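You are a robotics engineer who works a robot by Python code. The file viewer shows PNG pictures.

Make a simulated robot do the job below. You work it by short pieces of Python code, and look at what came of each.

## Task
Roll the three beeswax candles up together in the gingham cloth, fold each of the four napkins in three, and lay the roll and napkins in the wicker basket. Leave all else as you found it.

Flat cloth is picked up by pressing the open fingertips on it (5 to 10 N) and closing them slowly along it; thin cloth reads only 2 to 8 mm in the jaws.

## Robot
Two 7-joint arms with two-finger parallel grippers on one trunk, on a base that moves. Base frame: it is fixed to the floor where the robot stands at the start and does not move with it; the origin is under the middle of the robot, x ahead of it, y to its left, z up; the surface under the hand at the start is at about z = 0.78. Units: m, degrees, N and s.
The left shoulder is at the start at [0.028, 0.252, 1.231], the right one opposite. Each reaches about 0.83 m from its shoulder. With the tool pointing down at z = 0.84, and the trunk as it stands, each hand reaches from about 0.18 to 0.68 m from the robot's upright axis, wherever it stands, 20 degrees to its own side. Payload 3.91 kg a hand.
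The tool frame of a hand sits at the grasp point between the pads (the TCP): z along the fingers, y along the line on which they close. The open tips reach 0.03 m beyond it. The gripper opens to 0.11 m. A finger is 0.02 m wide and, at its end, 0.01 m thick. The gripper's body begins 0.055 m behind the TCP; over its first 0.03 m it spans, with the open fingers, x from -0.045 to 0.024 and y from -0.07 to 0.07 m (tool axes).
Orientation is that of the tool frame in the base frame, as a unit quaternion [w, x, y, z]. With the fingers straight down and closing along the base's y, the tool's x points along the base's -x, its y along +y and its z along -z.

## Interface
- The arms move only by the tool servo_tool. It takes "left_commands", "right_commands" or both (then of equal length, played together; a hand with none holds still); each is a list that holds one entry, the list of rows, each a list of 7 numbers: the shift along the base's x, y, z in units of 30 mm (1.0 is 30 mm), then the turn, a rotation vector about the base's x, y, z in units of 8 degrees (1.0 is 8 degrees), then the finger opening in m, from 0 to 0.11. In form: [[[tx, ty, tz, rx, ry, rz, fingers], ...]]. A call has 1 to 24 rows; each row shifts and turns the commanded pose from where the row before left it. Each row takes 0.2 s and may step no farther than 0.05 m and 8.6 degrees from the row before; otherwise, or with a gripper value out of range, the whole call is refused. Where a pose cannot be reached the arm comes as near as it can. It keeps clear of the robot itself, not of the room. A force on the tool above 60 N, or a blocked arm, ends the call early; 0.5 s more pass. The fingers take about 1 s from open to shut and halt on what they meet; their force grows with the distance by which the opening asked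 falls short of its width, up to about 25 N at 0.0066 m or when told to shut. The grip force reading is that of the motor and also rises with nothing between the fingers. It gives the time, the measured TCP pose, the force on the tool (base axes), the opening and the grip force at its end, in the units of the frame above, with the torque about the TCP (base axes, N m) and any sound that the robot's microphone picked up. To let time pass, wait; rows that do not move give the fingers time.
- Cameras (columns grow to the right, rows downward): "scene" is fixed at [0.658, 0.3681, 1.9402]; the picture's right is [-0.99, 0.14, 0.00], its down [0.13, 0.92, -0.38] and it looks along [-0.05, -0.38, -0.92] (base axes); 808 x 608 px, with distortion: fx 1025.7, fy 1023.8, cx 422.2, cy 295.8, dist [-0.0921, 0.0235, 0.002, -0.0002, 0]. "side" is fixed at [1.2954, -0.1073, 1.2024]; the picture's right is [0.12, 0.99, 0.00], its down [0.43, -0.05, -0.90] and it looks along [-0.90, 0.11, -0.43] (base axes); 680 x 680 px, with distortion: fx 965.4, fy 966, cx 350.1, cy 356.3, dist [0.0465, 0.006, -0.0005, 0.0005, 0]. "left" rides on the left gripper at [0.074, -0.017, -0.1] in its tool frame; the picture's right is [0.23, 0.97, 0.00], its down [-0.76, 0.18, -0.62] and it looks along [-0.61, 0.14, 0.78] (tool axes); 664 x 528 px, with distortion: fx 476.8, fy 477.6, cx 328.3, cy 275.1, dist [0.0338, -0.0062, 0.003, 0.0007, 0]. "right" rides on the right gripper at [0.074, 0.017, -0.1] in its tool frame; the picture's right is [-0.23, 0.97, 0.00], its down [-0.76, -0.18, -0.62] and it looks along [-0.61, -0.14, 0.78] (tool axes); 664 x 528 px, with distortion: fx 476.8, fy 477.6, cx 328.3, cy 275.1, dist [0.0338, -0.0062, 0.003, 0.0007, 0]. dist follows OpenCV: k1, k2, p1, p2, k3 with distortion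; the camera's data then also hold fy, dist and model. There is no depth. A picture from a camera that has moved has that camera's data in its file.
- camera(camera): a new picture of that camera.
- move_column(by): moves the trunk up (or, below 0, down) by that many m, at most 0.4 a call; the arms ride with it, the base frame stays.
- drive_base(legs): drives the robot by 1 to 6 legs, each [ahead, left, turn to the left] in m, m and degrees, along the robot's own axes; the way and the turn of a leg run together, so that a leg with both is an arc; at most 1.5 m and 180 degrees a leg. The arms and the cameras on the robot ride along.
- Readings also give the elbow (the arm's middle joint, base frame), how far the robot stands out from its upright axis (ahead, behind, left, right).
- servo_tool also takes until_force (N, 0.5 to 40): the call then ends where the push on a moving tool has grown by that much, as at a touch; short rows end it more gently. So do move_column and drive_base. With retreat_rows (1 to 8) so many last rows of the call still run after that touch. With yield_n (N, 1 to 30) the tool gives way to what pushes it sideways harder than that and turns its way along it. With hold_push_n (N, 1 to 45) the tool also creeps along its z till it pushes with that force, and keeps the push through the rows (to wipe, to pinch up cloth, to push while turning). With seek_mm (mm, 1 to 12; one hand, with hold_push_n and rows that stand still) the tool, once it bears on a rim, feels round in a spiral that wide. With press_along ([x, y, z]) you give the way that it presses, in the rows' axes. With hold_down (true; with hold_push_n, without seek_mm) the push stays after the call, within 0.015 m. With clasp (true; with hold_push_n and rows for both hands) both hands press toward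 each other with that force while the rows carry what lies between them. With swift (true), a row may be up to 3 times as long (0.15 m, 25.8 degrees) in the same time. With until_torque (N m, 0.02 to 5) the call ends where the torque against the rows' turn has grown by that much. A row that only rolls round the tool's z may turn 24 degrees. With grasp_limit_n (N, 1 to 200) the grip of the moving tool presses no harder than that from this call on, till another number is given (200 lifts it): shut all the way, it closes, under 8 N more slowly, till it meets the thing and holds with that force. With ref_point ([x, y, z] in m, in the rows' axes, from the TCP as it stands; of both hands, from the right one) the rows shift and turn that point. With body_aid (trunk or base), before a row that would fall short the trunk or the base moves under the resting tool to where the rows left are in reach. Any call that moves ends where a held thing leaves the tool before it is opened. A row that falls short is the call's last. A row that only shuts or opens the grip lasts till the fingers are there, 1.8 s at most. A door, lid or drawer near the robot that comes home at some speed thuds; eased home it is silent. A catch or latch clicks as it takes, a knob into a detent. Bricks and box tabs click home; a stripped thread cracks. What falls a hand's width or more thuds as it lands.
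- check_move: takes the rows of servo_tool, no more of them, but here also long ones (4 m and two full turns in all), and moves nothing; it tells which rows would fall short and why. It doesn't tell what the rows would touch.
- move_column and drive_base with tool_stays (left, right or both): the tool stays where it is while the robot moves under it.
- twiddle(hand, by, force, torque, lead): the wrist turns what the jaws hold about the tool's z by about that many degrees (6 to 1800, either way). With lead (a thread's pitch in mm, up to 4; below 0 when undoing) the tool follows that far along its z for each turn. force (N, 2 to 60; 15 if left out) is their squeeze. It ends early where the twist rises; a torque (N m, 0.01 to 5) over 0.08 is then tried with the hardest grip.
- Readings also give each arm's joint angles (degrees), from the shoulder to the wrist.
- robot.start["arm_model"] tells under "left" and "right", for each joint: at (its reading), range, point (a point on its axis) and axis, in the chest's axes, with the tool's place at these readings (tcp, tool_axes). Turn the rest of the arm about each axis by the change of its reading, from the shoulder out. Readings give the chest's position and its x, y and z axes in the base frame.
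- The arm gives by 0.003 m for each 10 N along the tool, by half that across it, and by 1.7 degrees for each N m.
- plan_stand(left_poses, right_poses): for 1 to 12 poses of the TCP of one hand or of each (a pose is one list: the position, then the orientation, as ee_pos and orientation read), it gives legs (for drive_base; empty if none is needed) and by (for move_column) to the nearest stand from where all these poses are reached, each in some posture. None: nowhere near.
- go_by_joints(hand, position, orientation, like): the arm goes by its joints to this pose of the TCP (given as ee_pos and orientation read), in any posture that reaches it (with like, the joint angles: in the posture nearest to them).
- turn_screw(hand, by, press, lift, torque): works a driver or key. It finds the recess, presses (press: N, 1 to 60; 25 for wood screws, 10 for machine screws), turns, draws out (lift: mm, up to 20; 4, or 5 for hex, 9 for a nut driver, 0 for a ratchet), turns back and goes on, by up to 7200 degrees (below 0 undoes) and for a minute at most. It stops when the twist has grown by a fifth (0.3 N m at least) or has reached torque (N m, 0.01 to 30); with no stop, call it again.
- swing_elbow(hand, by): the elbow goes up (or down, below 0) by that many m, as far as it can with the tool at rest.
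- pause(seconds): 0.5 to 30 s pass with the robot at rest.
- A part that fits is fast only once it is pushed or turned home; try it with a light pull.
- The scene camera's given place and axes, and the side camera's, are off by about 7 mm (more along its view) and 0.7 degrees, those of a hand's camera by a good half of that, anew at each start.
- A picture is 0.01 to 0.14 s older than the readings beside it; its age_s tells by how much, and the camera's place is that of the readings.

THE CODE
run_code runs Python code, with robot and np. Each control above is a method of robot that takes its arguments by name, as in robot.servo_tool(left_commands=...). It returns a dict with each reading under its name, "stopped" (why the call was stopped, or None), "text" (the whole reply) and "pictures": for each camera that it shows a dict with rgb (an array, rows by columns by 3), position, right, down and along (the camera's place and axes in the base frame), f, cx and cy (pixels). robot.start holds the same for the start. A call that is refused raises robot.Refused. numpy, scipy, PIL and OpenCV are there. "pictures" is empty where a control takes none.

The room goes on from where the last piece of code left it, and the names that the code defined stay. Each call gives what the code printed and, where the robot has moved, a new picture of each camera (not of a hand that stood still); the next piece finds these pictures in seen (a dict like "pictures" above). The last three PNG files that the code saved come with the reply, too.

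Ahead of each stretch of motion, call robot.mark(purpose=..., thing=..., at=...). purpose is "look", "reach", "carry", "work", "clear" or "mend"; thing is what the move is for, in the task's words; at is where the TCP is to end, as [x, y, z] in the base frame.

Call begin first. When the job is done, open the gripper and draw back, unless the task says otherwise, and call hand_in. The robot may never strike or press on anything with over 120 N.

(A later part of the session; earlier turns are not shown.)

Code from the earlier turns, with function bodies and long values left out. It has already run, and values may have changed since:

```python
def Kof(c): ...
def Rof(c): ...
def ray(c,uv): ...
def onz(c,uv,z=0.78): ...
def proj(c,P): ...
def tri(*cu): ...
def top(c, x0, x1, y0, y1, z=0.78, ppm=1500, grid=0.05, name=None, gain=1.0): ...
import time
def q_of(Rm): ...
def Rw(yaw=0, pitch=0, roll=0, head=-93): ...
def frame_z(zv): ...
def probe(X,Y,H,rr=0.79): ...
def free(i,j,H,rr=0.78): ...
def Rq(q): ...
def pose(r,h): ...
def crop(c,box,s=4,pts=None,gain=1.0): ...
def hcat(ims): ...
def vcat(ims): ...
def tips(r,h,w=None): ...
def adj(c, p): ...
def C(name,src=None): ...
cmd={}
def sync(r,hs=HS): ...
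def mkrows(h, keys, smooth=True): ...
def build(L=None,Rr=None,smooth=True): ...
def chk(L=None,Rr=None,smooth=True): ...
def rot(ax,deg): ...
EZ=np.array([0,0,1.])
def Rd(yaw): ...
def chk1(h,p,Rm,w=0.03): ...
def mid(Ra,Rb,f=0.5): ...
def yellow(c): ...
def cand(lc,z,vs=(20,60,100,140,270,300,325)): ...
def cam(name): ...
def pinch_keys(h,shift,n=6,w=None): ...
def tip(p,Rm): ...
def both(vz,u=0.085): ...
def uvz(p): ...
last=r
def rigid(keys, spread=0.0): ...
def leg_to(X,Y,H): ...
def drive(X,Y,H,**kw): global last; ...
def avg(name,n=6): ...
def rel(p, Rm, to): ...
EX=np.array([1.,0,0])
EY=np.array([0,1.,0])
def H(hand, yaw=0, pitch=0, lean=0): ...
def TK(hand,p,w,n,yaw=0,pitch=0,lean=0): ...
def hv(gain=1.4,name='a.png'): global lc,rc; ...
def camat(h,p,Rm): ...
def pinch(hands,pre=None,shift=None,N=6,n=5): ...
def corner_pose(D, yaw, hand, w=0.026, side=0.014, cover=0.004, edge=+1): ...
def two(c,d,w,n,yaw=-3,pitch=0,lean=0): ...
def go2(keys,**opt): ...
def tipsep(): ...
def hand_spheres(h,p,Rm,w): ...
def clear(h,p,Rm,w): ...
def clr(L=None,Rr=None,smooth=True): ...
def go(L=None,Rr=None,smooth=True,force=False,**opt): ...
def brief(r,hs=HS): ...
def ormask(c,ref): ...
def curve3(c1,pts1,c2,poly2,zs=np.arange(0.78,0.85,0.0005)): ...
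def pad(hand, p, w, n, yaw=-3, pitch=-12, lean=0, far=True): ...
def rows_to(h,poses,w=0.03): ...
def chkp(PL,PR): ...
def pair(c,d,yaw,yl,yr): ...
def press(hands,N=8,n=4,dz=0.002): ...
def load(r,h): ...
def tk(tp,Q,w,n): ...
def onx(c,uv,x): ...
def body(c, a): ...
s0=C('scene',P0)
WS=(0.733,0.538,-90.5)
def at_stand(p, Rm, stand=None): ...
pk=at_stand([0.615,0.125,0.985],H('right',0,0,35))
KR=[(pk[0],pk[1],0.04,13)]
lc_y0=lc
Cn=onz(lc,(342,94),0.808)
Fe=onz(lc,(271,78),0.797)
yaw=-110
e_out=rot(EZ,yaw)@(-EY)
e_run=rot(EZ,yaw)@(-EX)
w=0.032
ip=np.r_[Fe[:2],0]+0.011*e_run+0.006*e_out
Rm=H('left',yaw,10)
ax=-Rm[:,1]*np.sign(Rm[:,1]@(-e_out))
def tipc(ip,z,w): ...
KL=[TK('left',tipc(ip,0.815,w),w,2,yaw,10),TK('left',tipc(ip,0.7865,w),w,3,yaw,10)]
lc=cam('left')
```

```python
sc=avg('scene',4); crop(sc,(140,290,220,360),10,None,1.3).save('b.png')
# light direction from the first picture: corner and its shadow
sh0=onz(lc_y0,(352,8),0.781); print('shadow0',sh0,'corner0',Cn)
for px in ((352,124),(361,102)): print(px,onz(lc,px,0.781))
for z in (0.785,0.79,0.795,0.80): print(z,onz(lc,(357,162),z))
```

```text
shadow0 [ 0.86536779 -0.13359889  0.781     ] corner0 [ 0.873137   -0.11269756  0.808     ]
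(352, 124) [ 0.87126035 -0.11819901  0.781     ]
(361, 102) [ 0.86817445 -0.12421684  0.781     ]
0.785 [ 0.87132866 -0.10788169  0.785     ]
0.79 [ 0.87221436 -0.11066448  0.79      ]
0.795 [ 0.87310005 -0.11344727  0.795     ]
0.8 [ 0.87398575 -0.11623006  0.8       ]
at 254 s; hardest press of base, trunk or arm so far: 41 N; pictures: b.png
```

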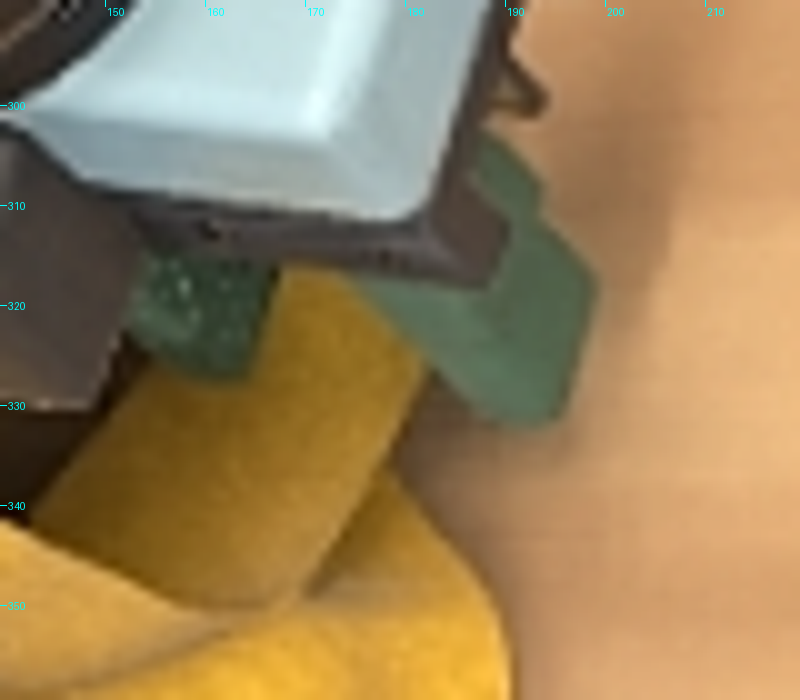

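```python
def plough(specs,N=7,n=6):
    # specs: {hand:(inner pad point xy, yaw, pitch, side, w)}; side=+1: the outer finger is the far one of H(), -1: the near one
    K={}
    for h,(ip,yaw,pitch,side,w,z) in specs.items():
        eo=rot(EZ,yaw)@(-EY)*side; ip=np.r_[ip[:2],z]
        K[h]=[TK(h,ip+eo*w/2,w,1,yaw,pitch),(None,None,None,3),TK(h,ip+eo*0.004,0.008,n,yaw,pitch),TK(h,ip+eo*0.001,0.0,1,yaw,pitch),(None,None,0.0,2)]
    r=go(K.get('left'),K.get('right'),smooth=False,hold_push_n=N,press_along=[0,0,-1])
    for h in specs: cmd[h][0]=cmd[h][0]-0.0003*r[h+'_contact_force'][2]*EZ
    return r
r=plough({'left':(ip,yaw,3,1,0.0305,0.7835)},N=5)
lc=cam('left'); crop(lc,(150,0,560,330),2.8,None,1.3).save('a.png')
```

```text
left [0.8943, -0.1081, 0.8105] w 0.0 gf 15.0 F [-1.4, 0.3, 6.1] elb [1.04, 0.11, 1.16] q [61, 64, -86, 66, 91, -57, -163]
  t 257.0 
  wall 7.2
at 257 s; hardest press of base, trunk or arm so far: 41 N; pictures: scene, left, side, a.png
```

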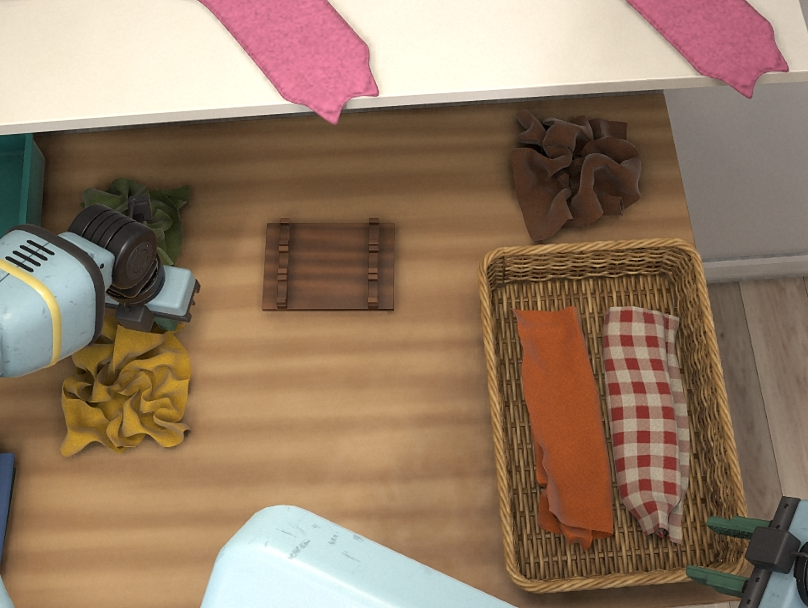

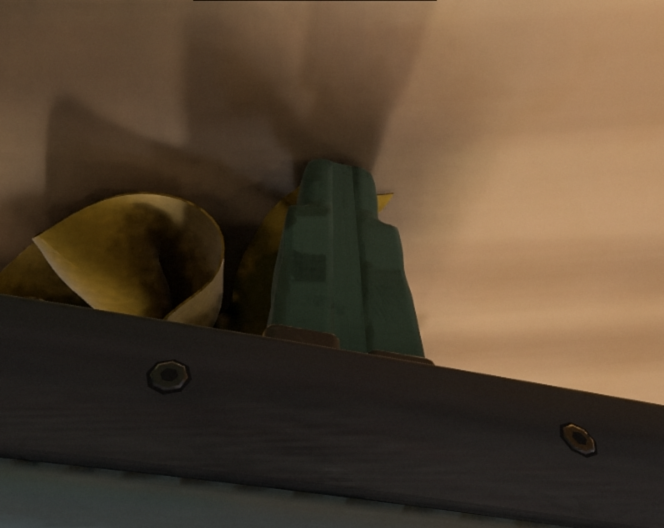

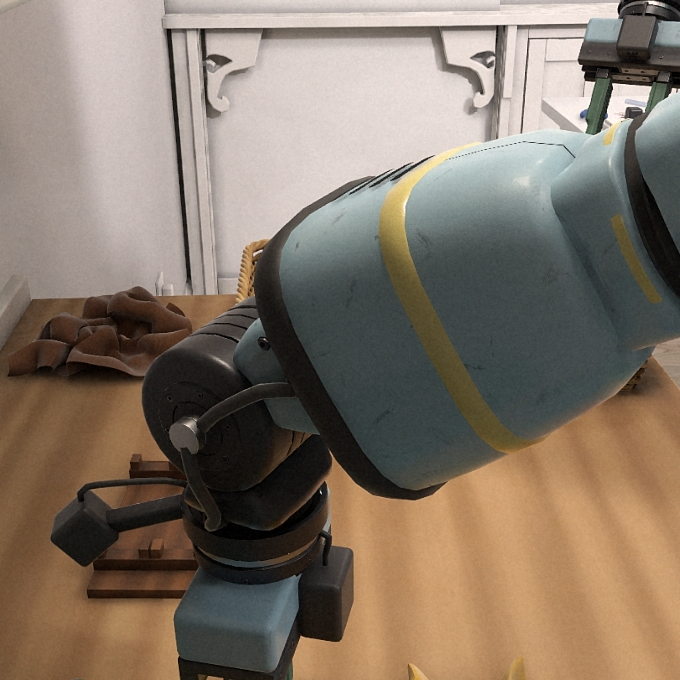

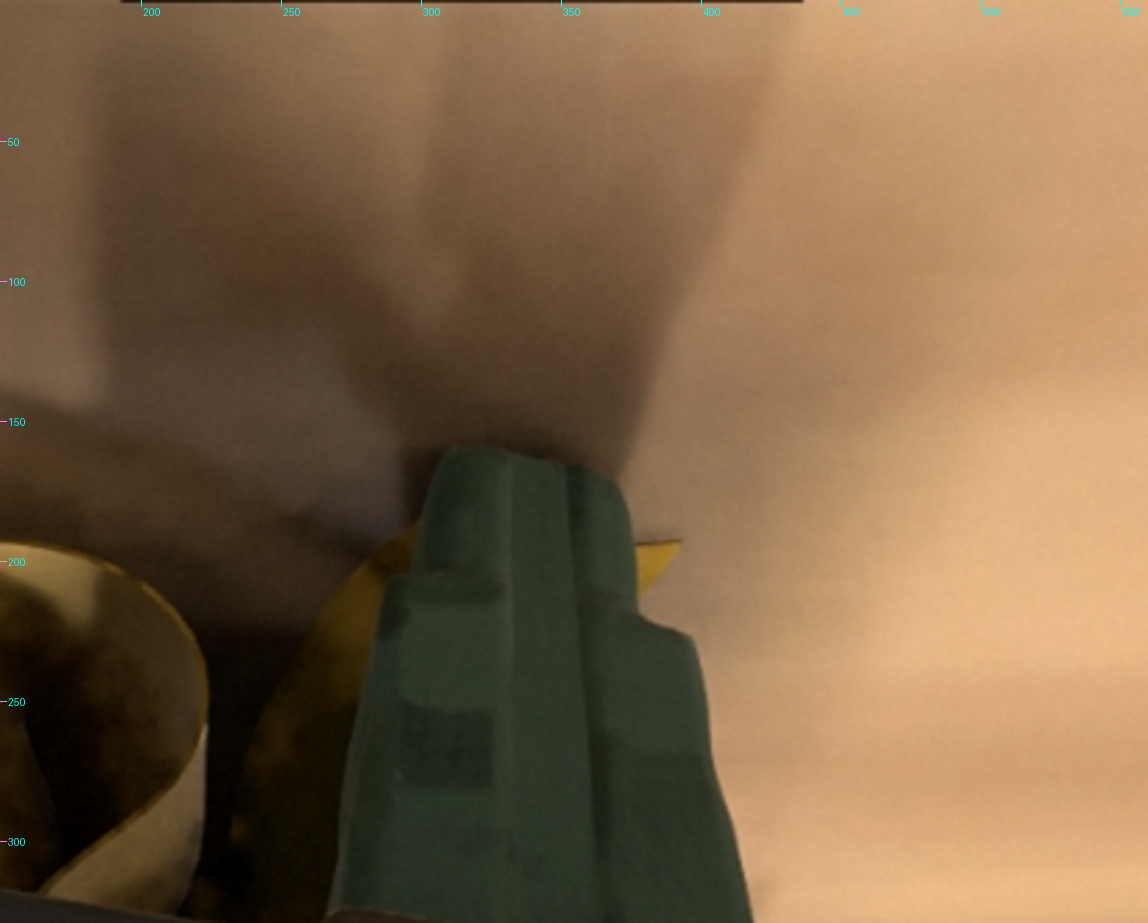

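```python
p,Rm=pose(last,'left'); t=p+0.03*Rm[:,2]
for nm,px,z in (('corner',(393,192),0.783),('edge',(380,210),0.783),('nose0',(298,187),0.784),('nose1',(270,210),0.786),('nose2',(245,250),0.788)):
    q=onz(lc,px,z); print(nm,q.round(4),'run',round((q-t)@e_run,4),'out',round((q-t)@e_out,4))
print(t)
```

```text
corner [ 0.8753 -0.1069  0.783 ] run -0.0053 out 0.0165
edge [ 0.8794 -0.1012  0.783 ] run 0.0014 out 0.0146
nose0 [ 0.9028 -0.1129  0.784 ] run -0.0016 out -0.0113
nose1 [ 0.9118 -0.1077  0.786 ] run 0.0064 out -0.018
nose2 [ 0.9217 -0.096   0.788 ] run 0.0207 out -0.0233
[ 0.89267306 -0.10755797  0.78054905]
at 257 s; hardest press of base, trunk or arm so far: 41 N; pictures: none, as the robot has not moved
```

```python
robot.mark(purpose="mend",thing="yellow napkin: corner, second pinch",at=[0.905,-0.104,0.811])
c=t+0.008*e_run-0.0062*e_out
KL=[TK('left',np.r_[t[:2],0.789],0.004,1,yaw,2),TK('left',np.r_[c[:2],0.790],0.027,3,yaw,-0.5),TK('left',np.r_[c[:2],0.785],0.027,1,yaw,-0.5)]
r=go(KL,smooth=False)
lc=cam('left'); crop(lc,(150,50,560,330),2.8,None,1.5).save('b.png')
r=pinch(['left'],None,{'left':-0.011*e_out},N=7)
lc=cam('left'); crop(lc,(150,50,560,330),2.8,None,1.5).save('a.png')
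```

```text
left [0.9025, -0.102, 0.8138] w 0.0269 gf 0.0 F [-1.0, -0.1, 0.2] elb [1.05, 0.11, 1.17] q [62, 66, -88, 71, 85, -58, -158]
  t 259.1 
  wall 4.6
  left [0.9109, -0.1055, 0.8104] w 0.0021 gf 24.3 F [-2.4, 0.7, 6.3] elb [1.05, 0.11, 1.17] q [61, 66, -87, 69, 86, -57, -160]
  t 261.7 
  wall 7.5
at 262 s; hardest press of base, trunk or arm so far: 41 N; pictures: scene, right, left, side, b.png, a.png
```

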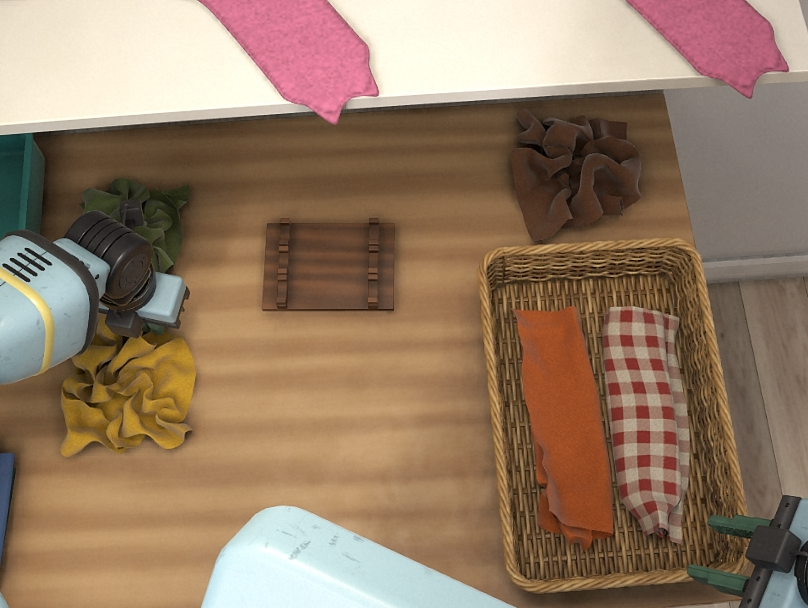

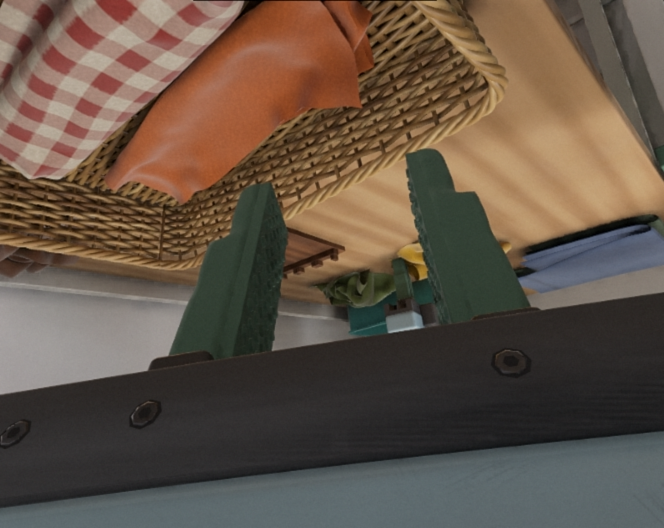

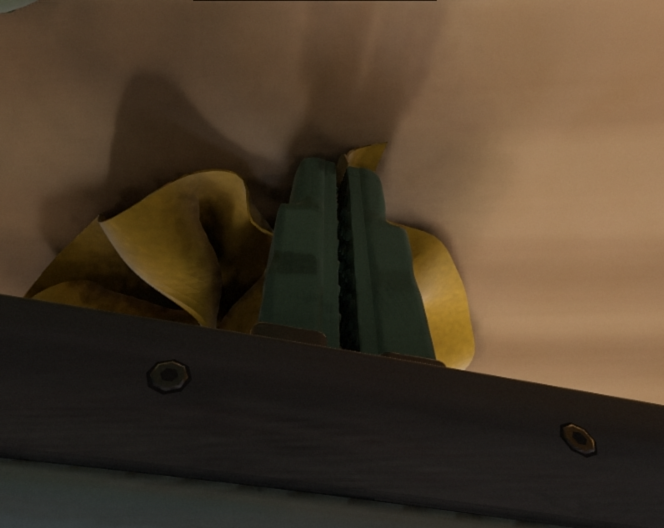

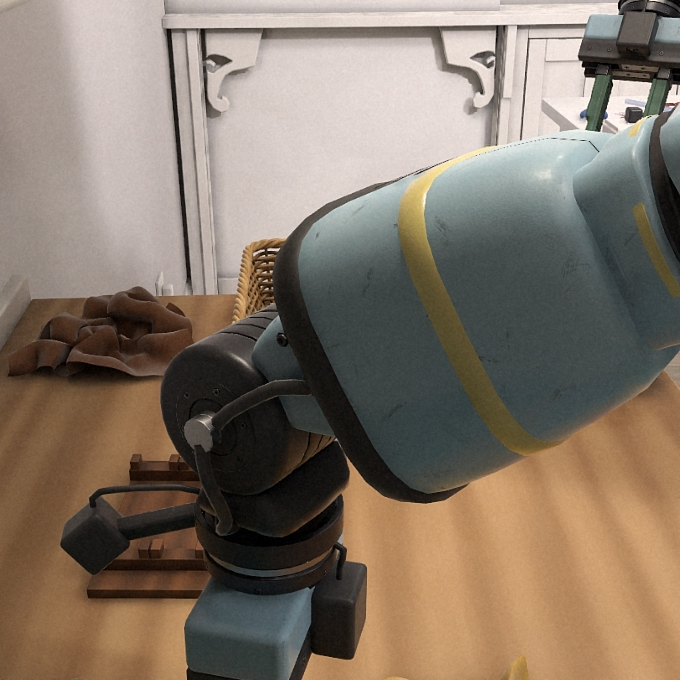

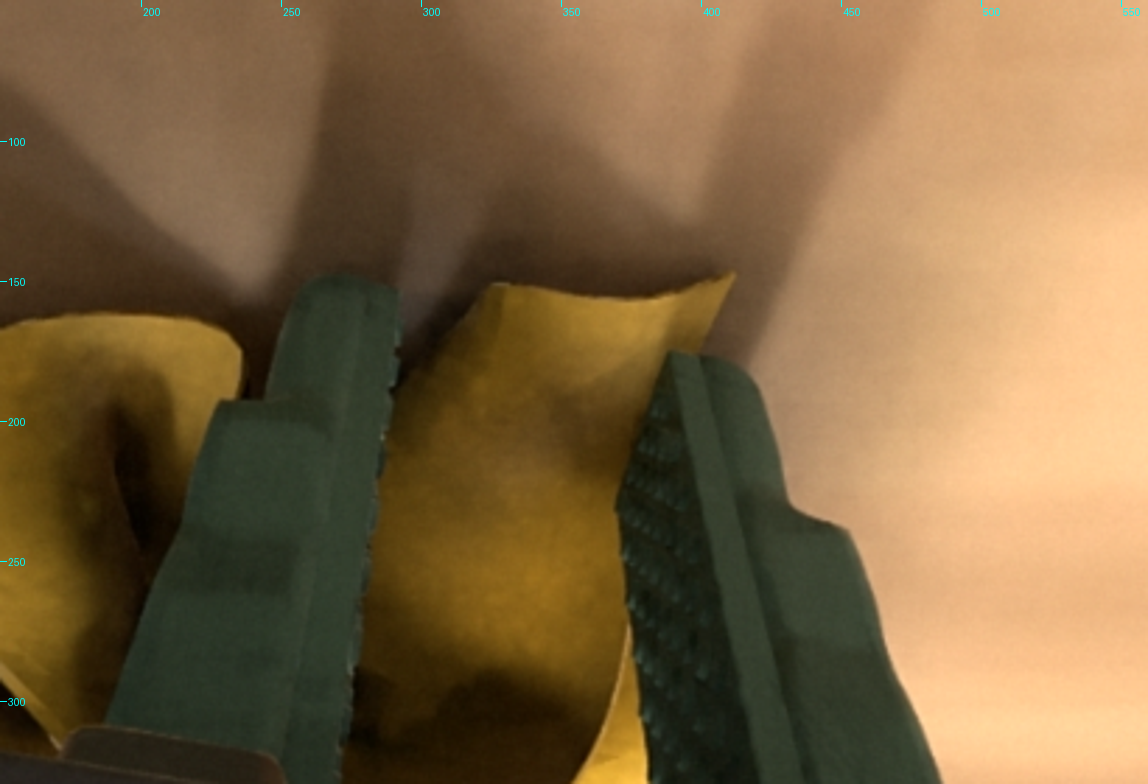

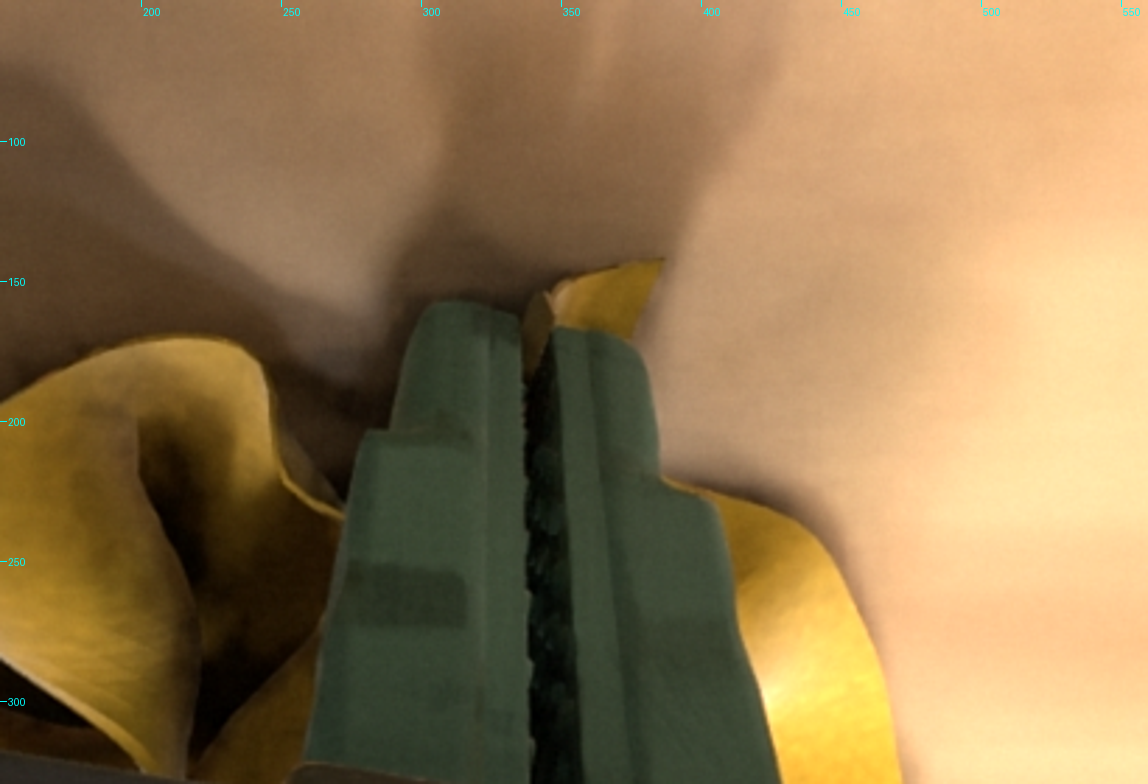

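```python
KL=[TK('left',[0.907,-0.098,0.812],0.0,2,-107,0),TK('left',[0.890,-0.040,0.885],0.0,3,-85,0),TK('left',[0.860,0.035,0.97],0.0,3,-62,0),TK('left',[0.825,0.070,1.08],0.0,4,-30,0),TK('left',[0.81,0.08,1.16],0.0,4,0,0)]
print(clr(KL)); chk(KL)
q=at_stand(KL[-1][0],KL[-1][1]); print(q[0]); print(chkp([(k[0],k[1]) for k in KL]+[q],None))
```

```text
{'left': [0.32, 0.055, 0.096]}
check: every row is in reach
[0.48981416 0.12226235 1.19      ]
every row is in reach
at 262 s; hardest press of base, trunk or arm so far: 41 N; pictures: scene, side
```

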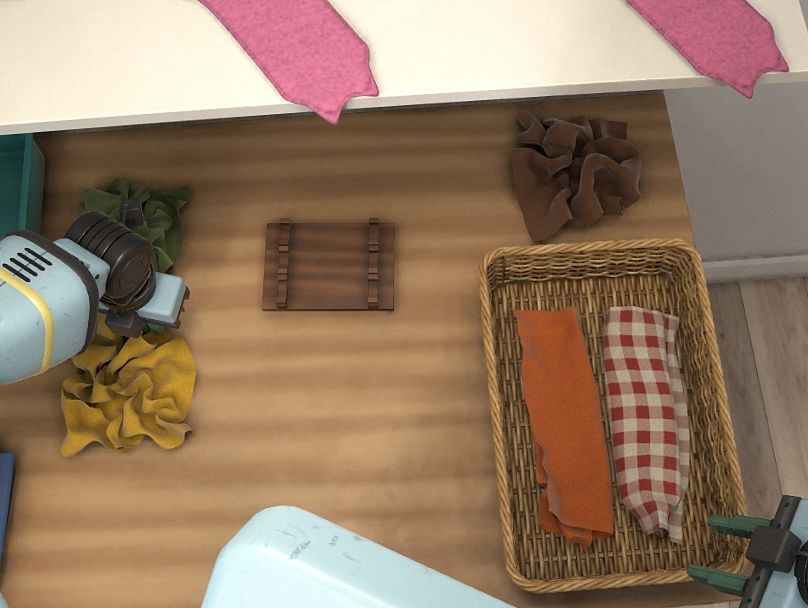

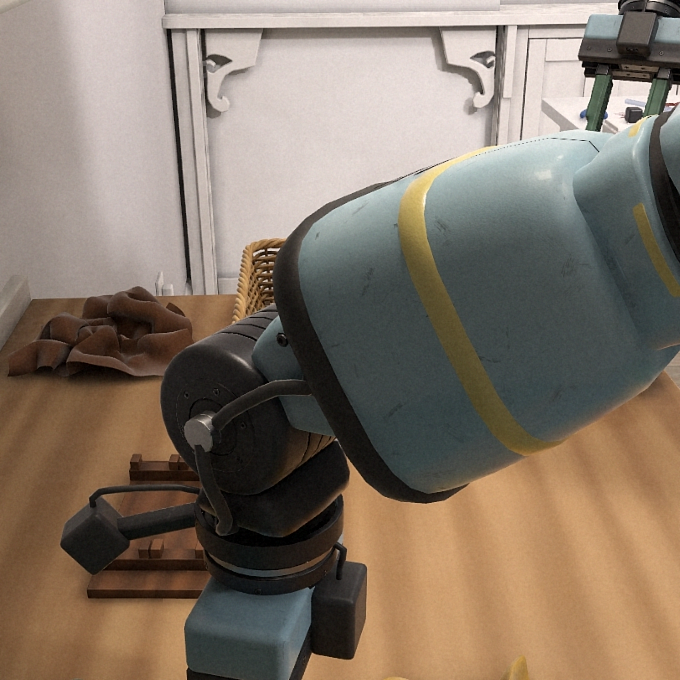

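```python
robot.mark(purpose="carry",thing="yellow napkin: hang by one corner",at=[0.81,0.08,1.19])
r=go(KL)
```

```text
off left [ 2.1 -0.1 -1.8] 0.8
  left [0.8121, 0.0799, 1.1882] w 0.002 gf 24.3 F [-0.9, 0.0, -0.2] elb [1.1, 0.13, 1.27] q [93, 78, -63, 126, 104, -109, -4]
  t 266.2 
  wall 15.4
at 266 s; hardest press of base, trunk or arm so far: 41 N; pictures: scene, right, left, side
```

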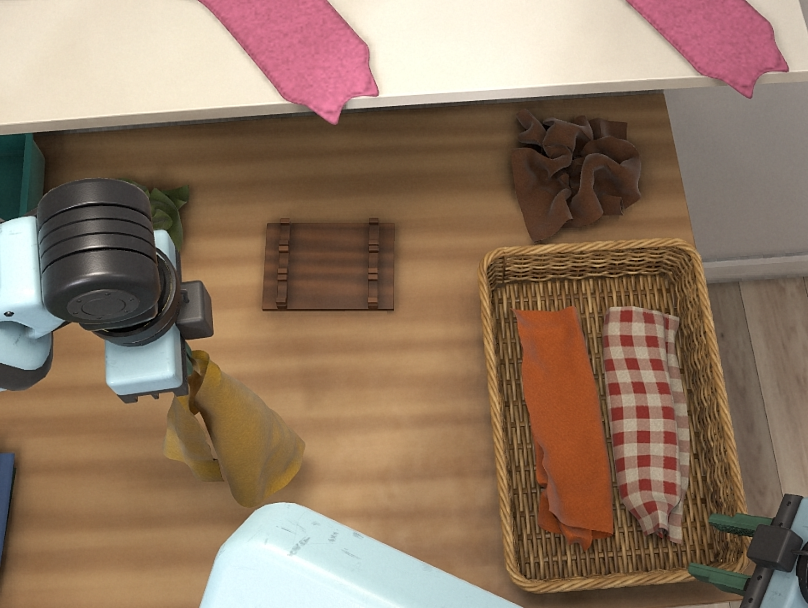

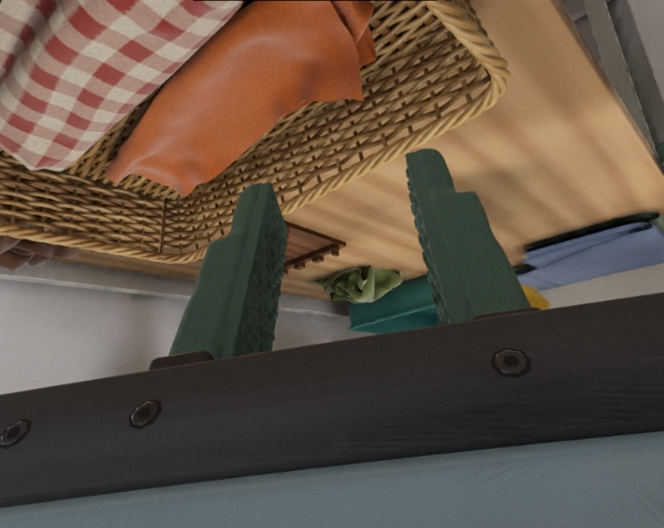

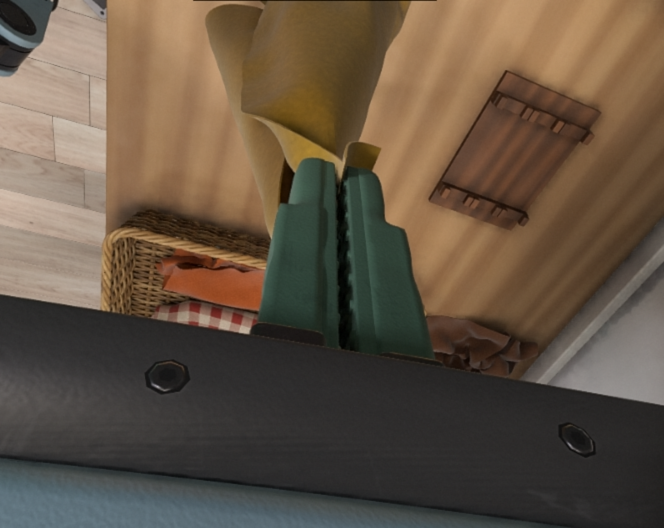

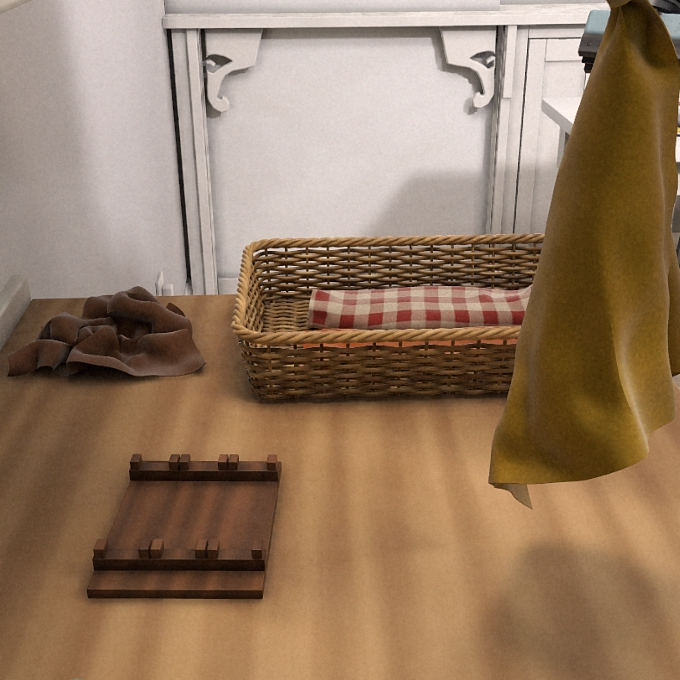

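```python
robot.mark(purpose="reach",thing="yellow napkin: second corner",at=[0.615,0.125,0.985])
r=drive(*WS,tool_stays='left')
print(r['stopped'])
```

```text
left [0.825, 0.0838, 1.1893] w 0.002 gf 24.2 F [-0.7, -0.5, -0.1] elb [1.08, 0.22, 1.28] q [98, 21, -72, 89, 91, -108, -21]
  right [0.6274, 0.1211, 0.993] w 0.0405 gf 0.1 F [0.2, -0.5, -1.1] elb [0.27, 0.3, 1.14] q [65, 45, -69, 107, 88, -64, -37]
  t 272.0 
  base [0.7315, 0.5371, -88.8] wall 13.2
None
at 272 s; hardest press of base, trunk or arm so far: 41 N; pictures: scene, right, left, side
```

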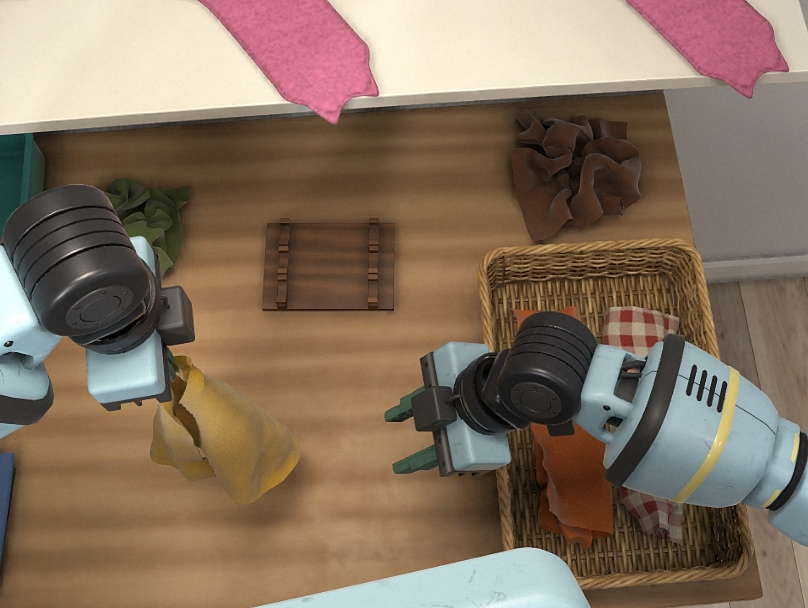

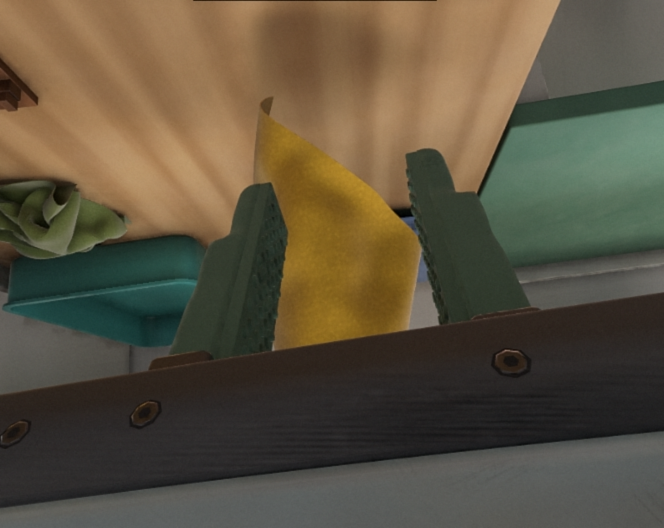

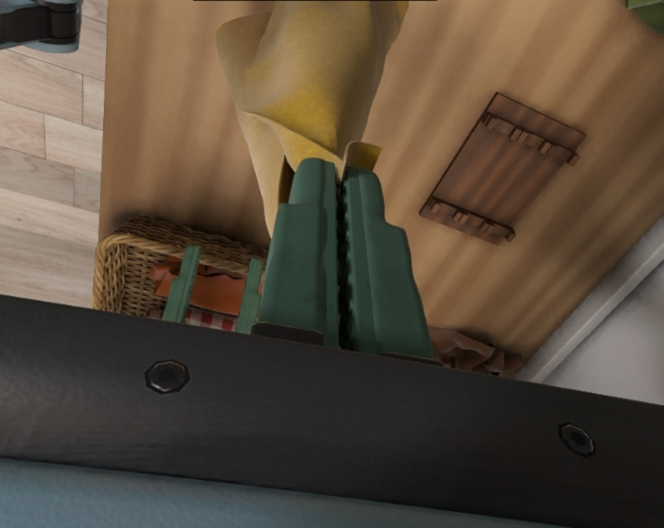

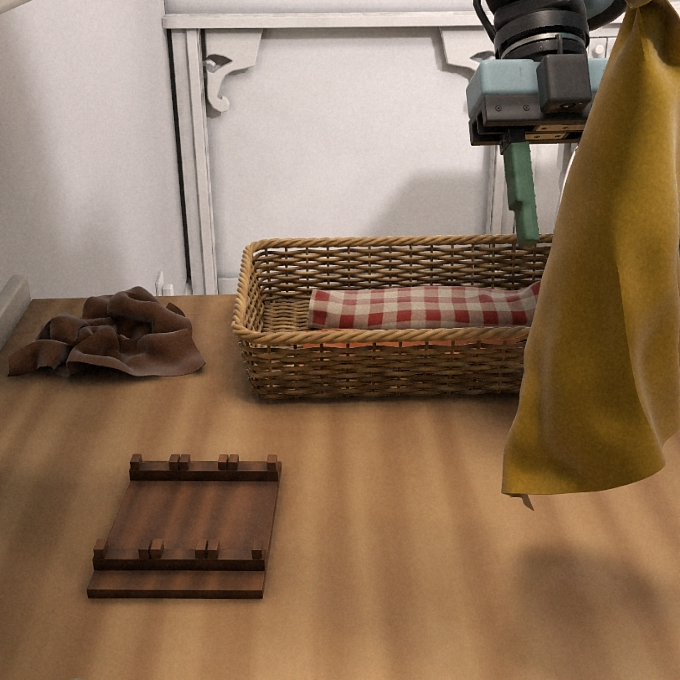

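```python
sc=avg('scene',6); sd=avg('side',6); rc=avg('right',4); lc=avg('left',3)
crop(sc,(130,335,320,520),5.5,None,1.4).save('a.png')
hcat([crop(sd,(480,0,680,530),2,None,1.8),crop(sd,(490,420,570,530),9,None,1.8)]).save('b.png')
hcat([crop(rc,(220,70,450,360),3,None,1.5),crop(lc,(190,0,430,260),3,None,1.5)]).save('c.png')
```

```text
at 274 s; hardest press of base, trunk or arm so far: 41 N; pictures: a.png, b.png, c.png
```

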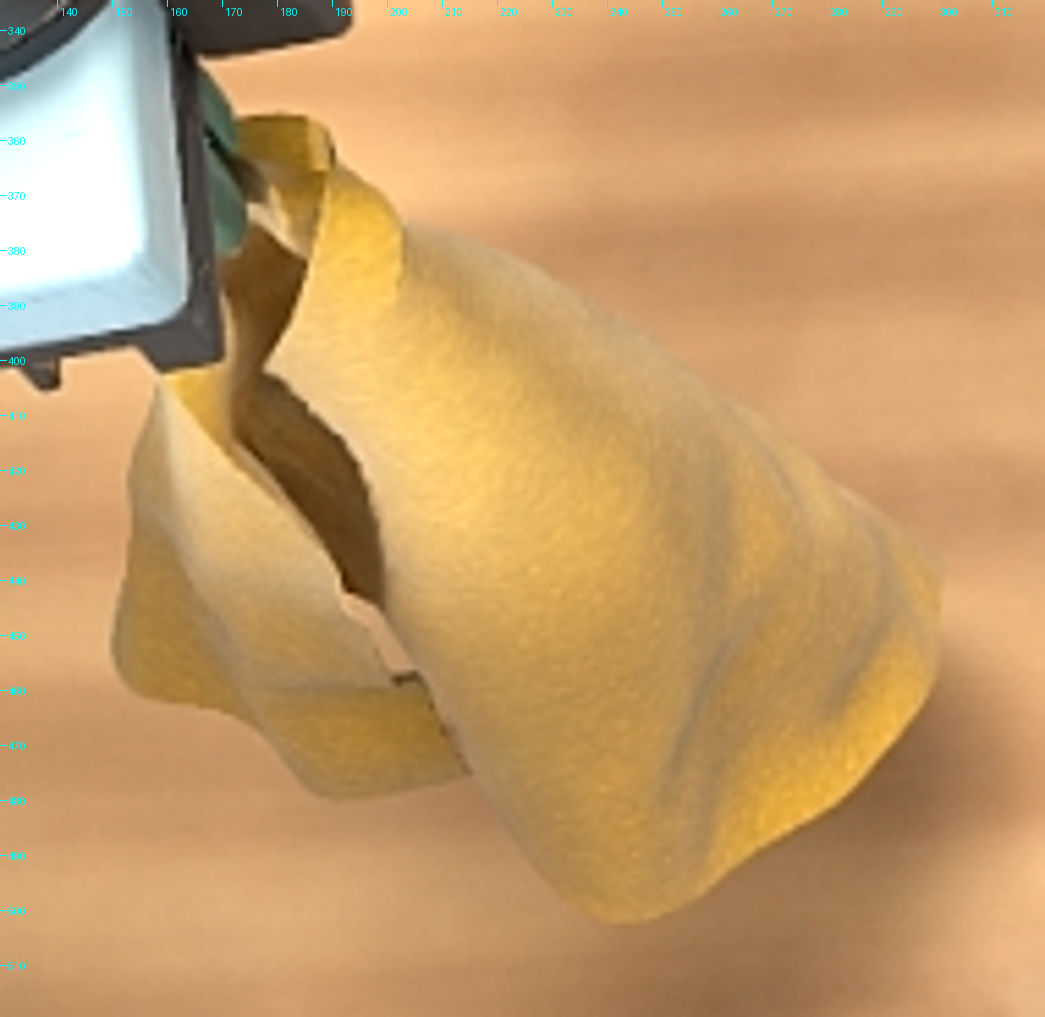

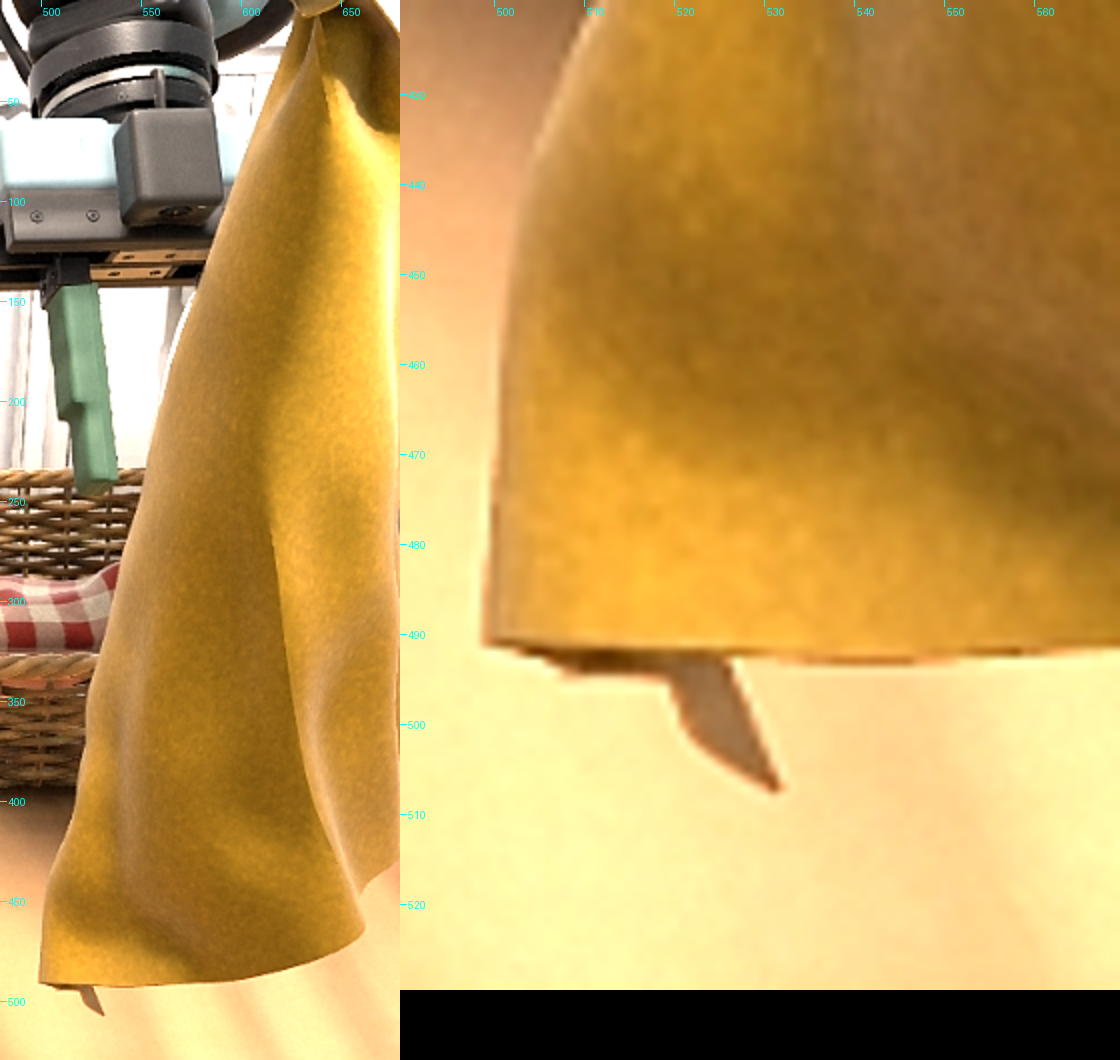

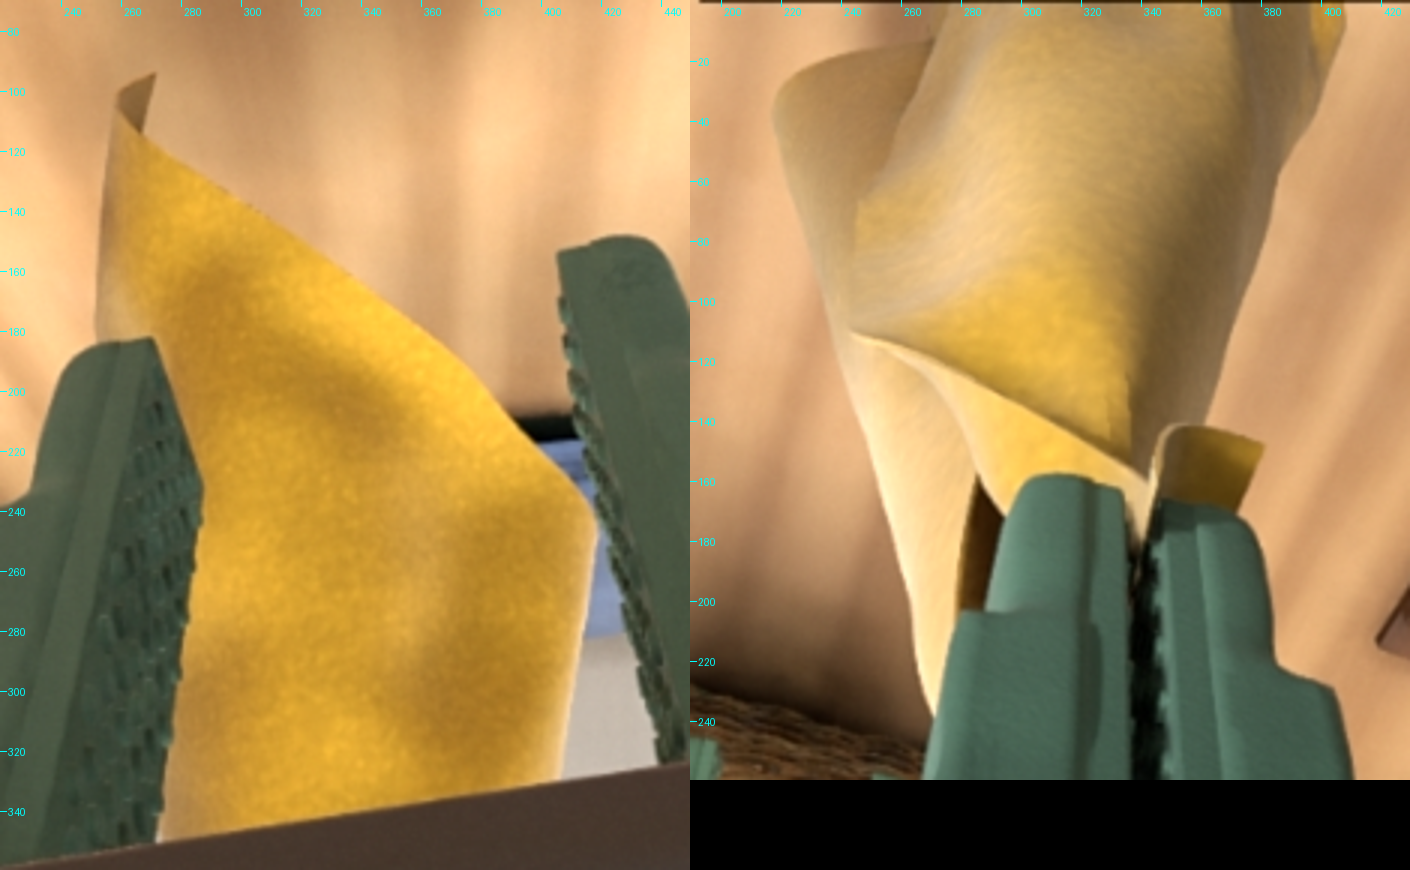

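```python
Cc_=tri((rc,(271,94)),(sd,(532,507))); print('C',Cc_)
print('near fold bottom',tri((rc,(418,245)),(sc,(243,502))))
print('D wing bottom',tri((sd,(662,465)),(sc,(151,455))), tri((sd,(498,490)),(sc,(160,440))))
tl=pose(last,'left'); A=tl[0]+0.03*tl[1][:,2]; print('A',A)
# points of the two edges, at given distance from the hand
def onsph(c,uv,A,d):
    o=np.array(c['position']); v=ray(c,uv)[0]; b=v@(o-A); t=-b+np.sqrt(b*b-((o-A)@(o-A)-d*d)); return o+t*v
for nm,px,ds in (('Bedge',(178,402),(0.05,0.07,0.09)),('Bedge',(199,440),(0.12,0.15,0.18)),('Dedge',(191,440),(0.12,0.15,0.18)),('D',(210,468),(0.2,0.23,0.25)),('Dlow',(190,480),(0.23,0.25))):
    print(nm,[ (onsph(sc,px,A,d)-A).round(3).tolist() for d in ds])
```

```text
C (array([0.76750002, 0.07691133, 0.82908188]), [0.0022, 0.0022])
near fold bottom (array([0.80571332, 0.15273534, 0.93444518]), [0.0011, 0.0011])
D wing bottom (array([0.89455659, 0.09674502, 0.94074678]), [0.0033, 0.0033]) (array([0.88102427, 0.04625405, 0.910004  ]), [0.0257, 0.0257])
A [0.82470278 0.08361555 1.15930204]
Bedge [[0.003, 0.014, -0.048], [0.008, 0.007, -0.069], [0.012, 0.001, -0.089]]
Bedge [[0.0, 0.03, -0.116], [0.006, 0.021, -0.148], [0.012, 0.012, -0.179]]
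Dedge [[0.008, 0.029, -0.116], [0.014, 0.02, -0.148], [0.02, 0.012, -0.179]]
D [[0.006, 0.037, -0.196], [0.012, 0.029, -0.228], [0.016, 0.024, -0.248]]
Dlow [[0.032, 0.039, -0.224], [0.036, 0.034, -0.245]]
at 274 s; hardest press of base, trunk or arm so far: 41 N; pictures: none, as the robot has not moved
```

```python
robot.mark(purpose="reach",thing="yellow napkin: second corner",at=[0.72,0.06,0.97])
KL=[TK('left',[0.815,0.070,1.172],0.0,12,90,0)]
KR=[TK('right',[0.665,0.07,0.962],0.04,12,0,0,68)]
print(clr(KL,KR)); chk(KL,KR)
r=go(KL,KR)
```

```text
{'left': [0.405, 0.135, 0.463], 'right': [0.052, 0.153, 0.13]}
check: every row is in reach
  off left [0.9 0.8 4.1] 0.5
  off right [-0.1 -0.7  2.7] 0.5
  left [0.8159, 0.0708, 1.2061] w 0.0021 gf 23.7 F [-0.6, -0.4, -0.2] elb [1.08, 0.23, 1.34] q [110, 20, -86, 84, 102, -100, 64]
  right [0.6371, 0.0693, 0.9759] w 0.0405 gf 0.1 F [-0.1, -0.9, -2.3] elb [0.3, 0.33, 1.07] q [48, 39, -53, 87, 118, -56, -75]
  t 277.7 
  wall 7.5
at 278 s; hardest press of base, trunk or arm so far: 41 N; pictures: scene, right, left, side
```

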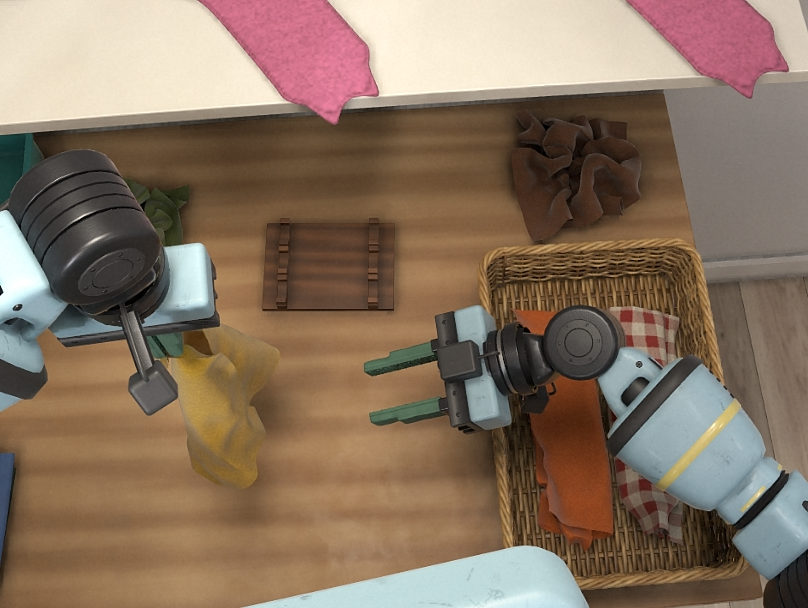

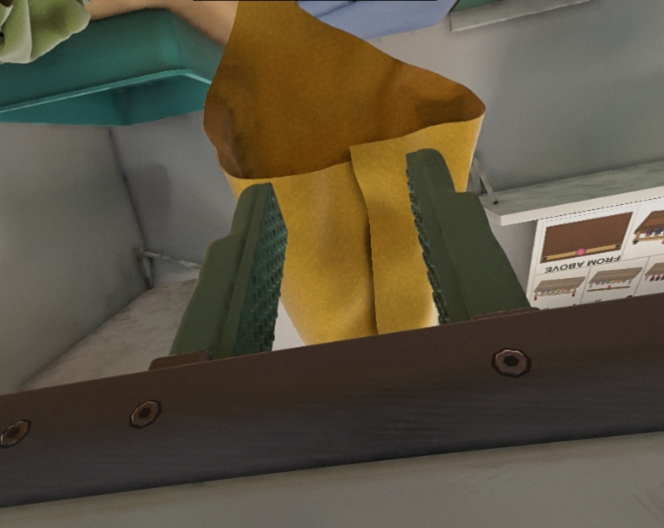

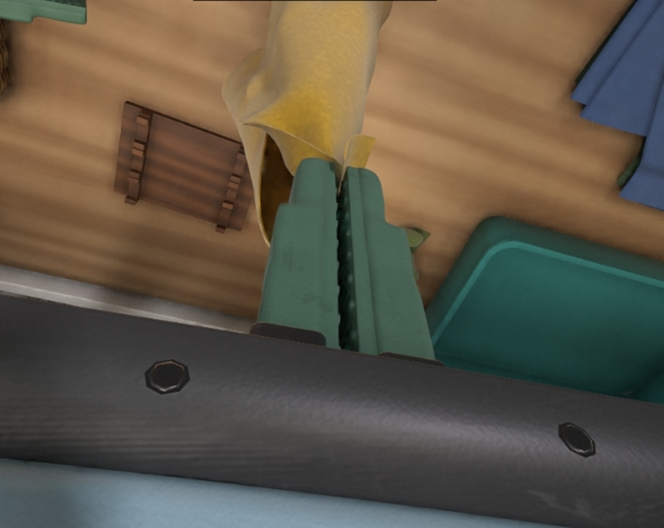

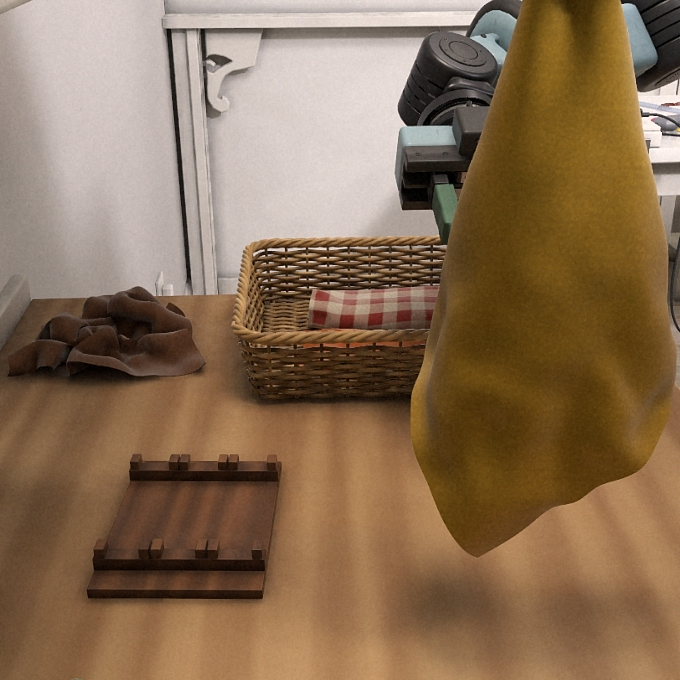

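```python
time.sleep(1.0)
sc=avg('scene',5); sd=avg('side',4); rc=avg('right',4); lc=avg('left',3)
crop(sc,(160,310,300,500),5.5,None,1.4).save('a.png')
crop(rc,(180,0,510,350),3,None,1.6).rotate(180).save('c.png')
crop(lc,(190,0,430,270),3.5,None,1.4).save('b.png')
```

```text
at 281 s; hardest press of base, trunk or arm so far: 41 N; pictures: a.png, c.png, b.png
```

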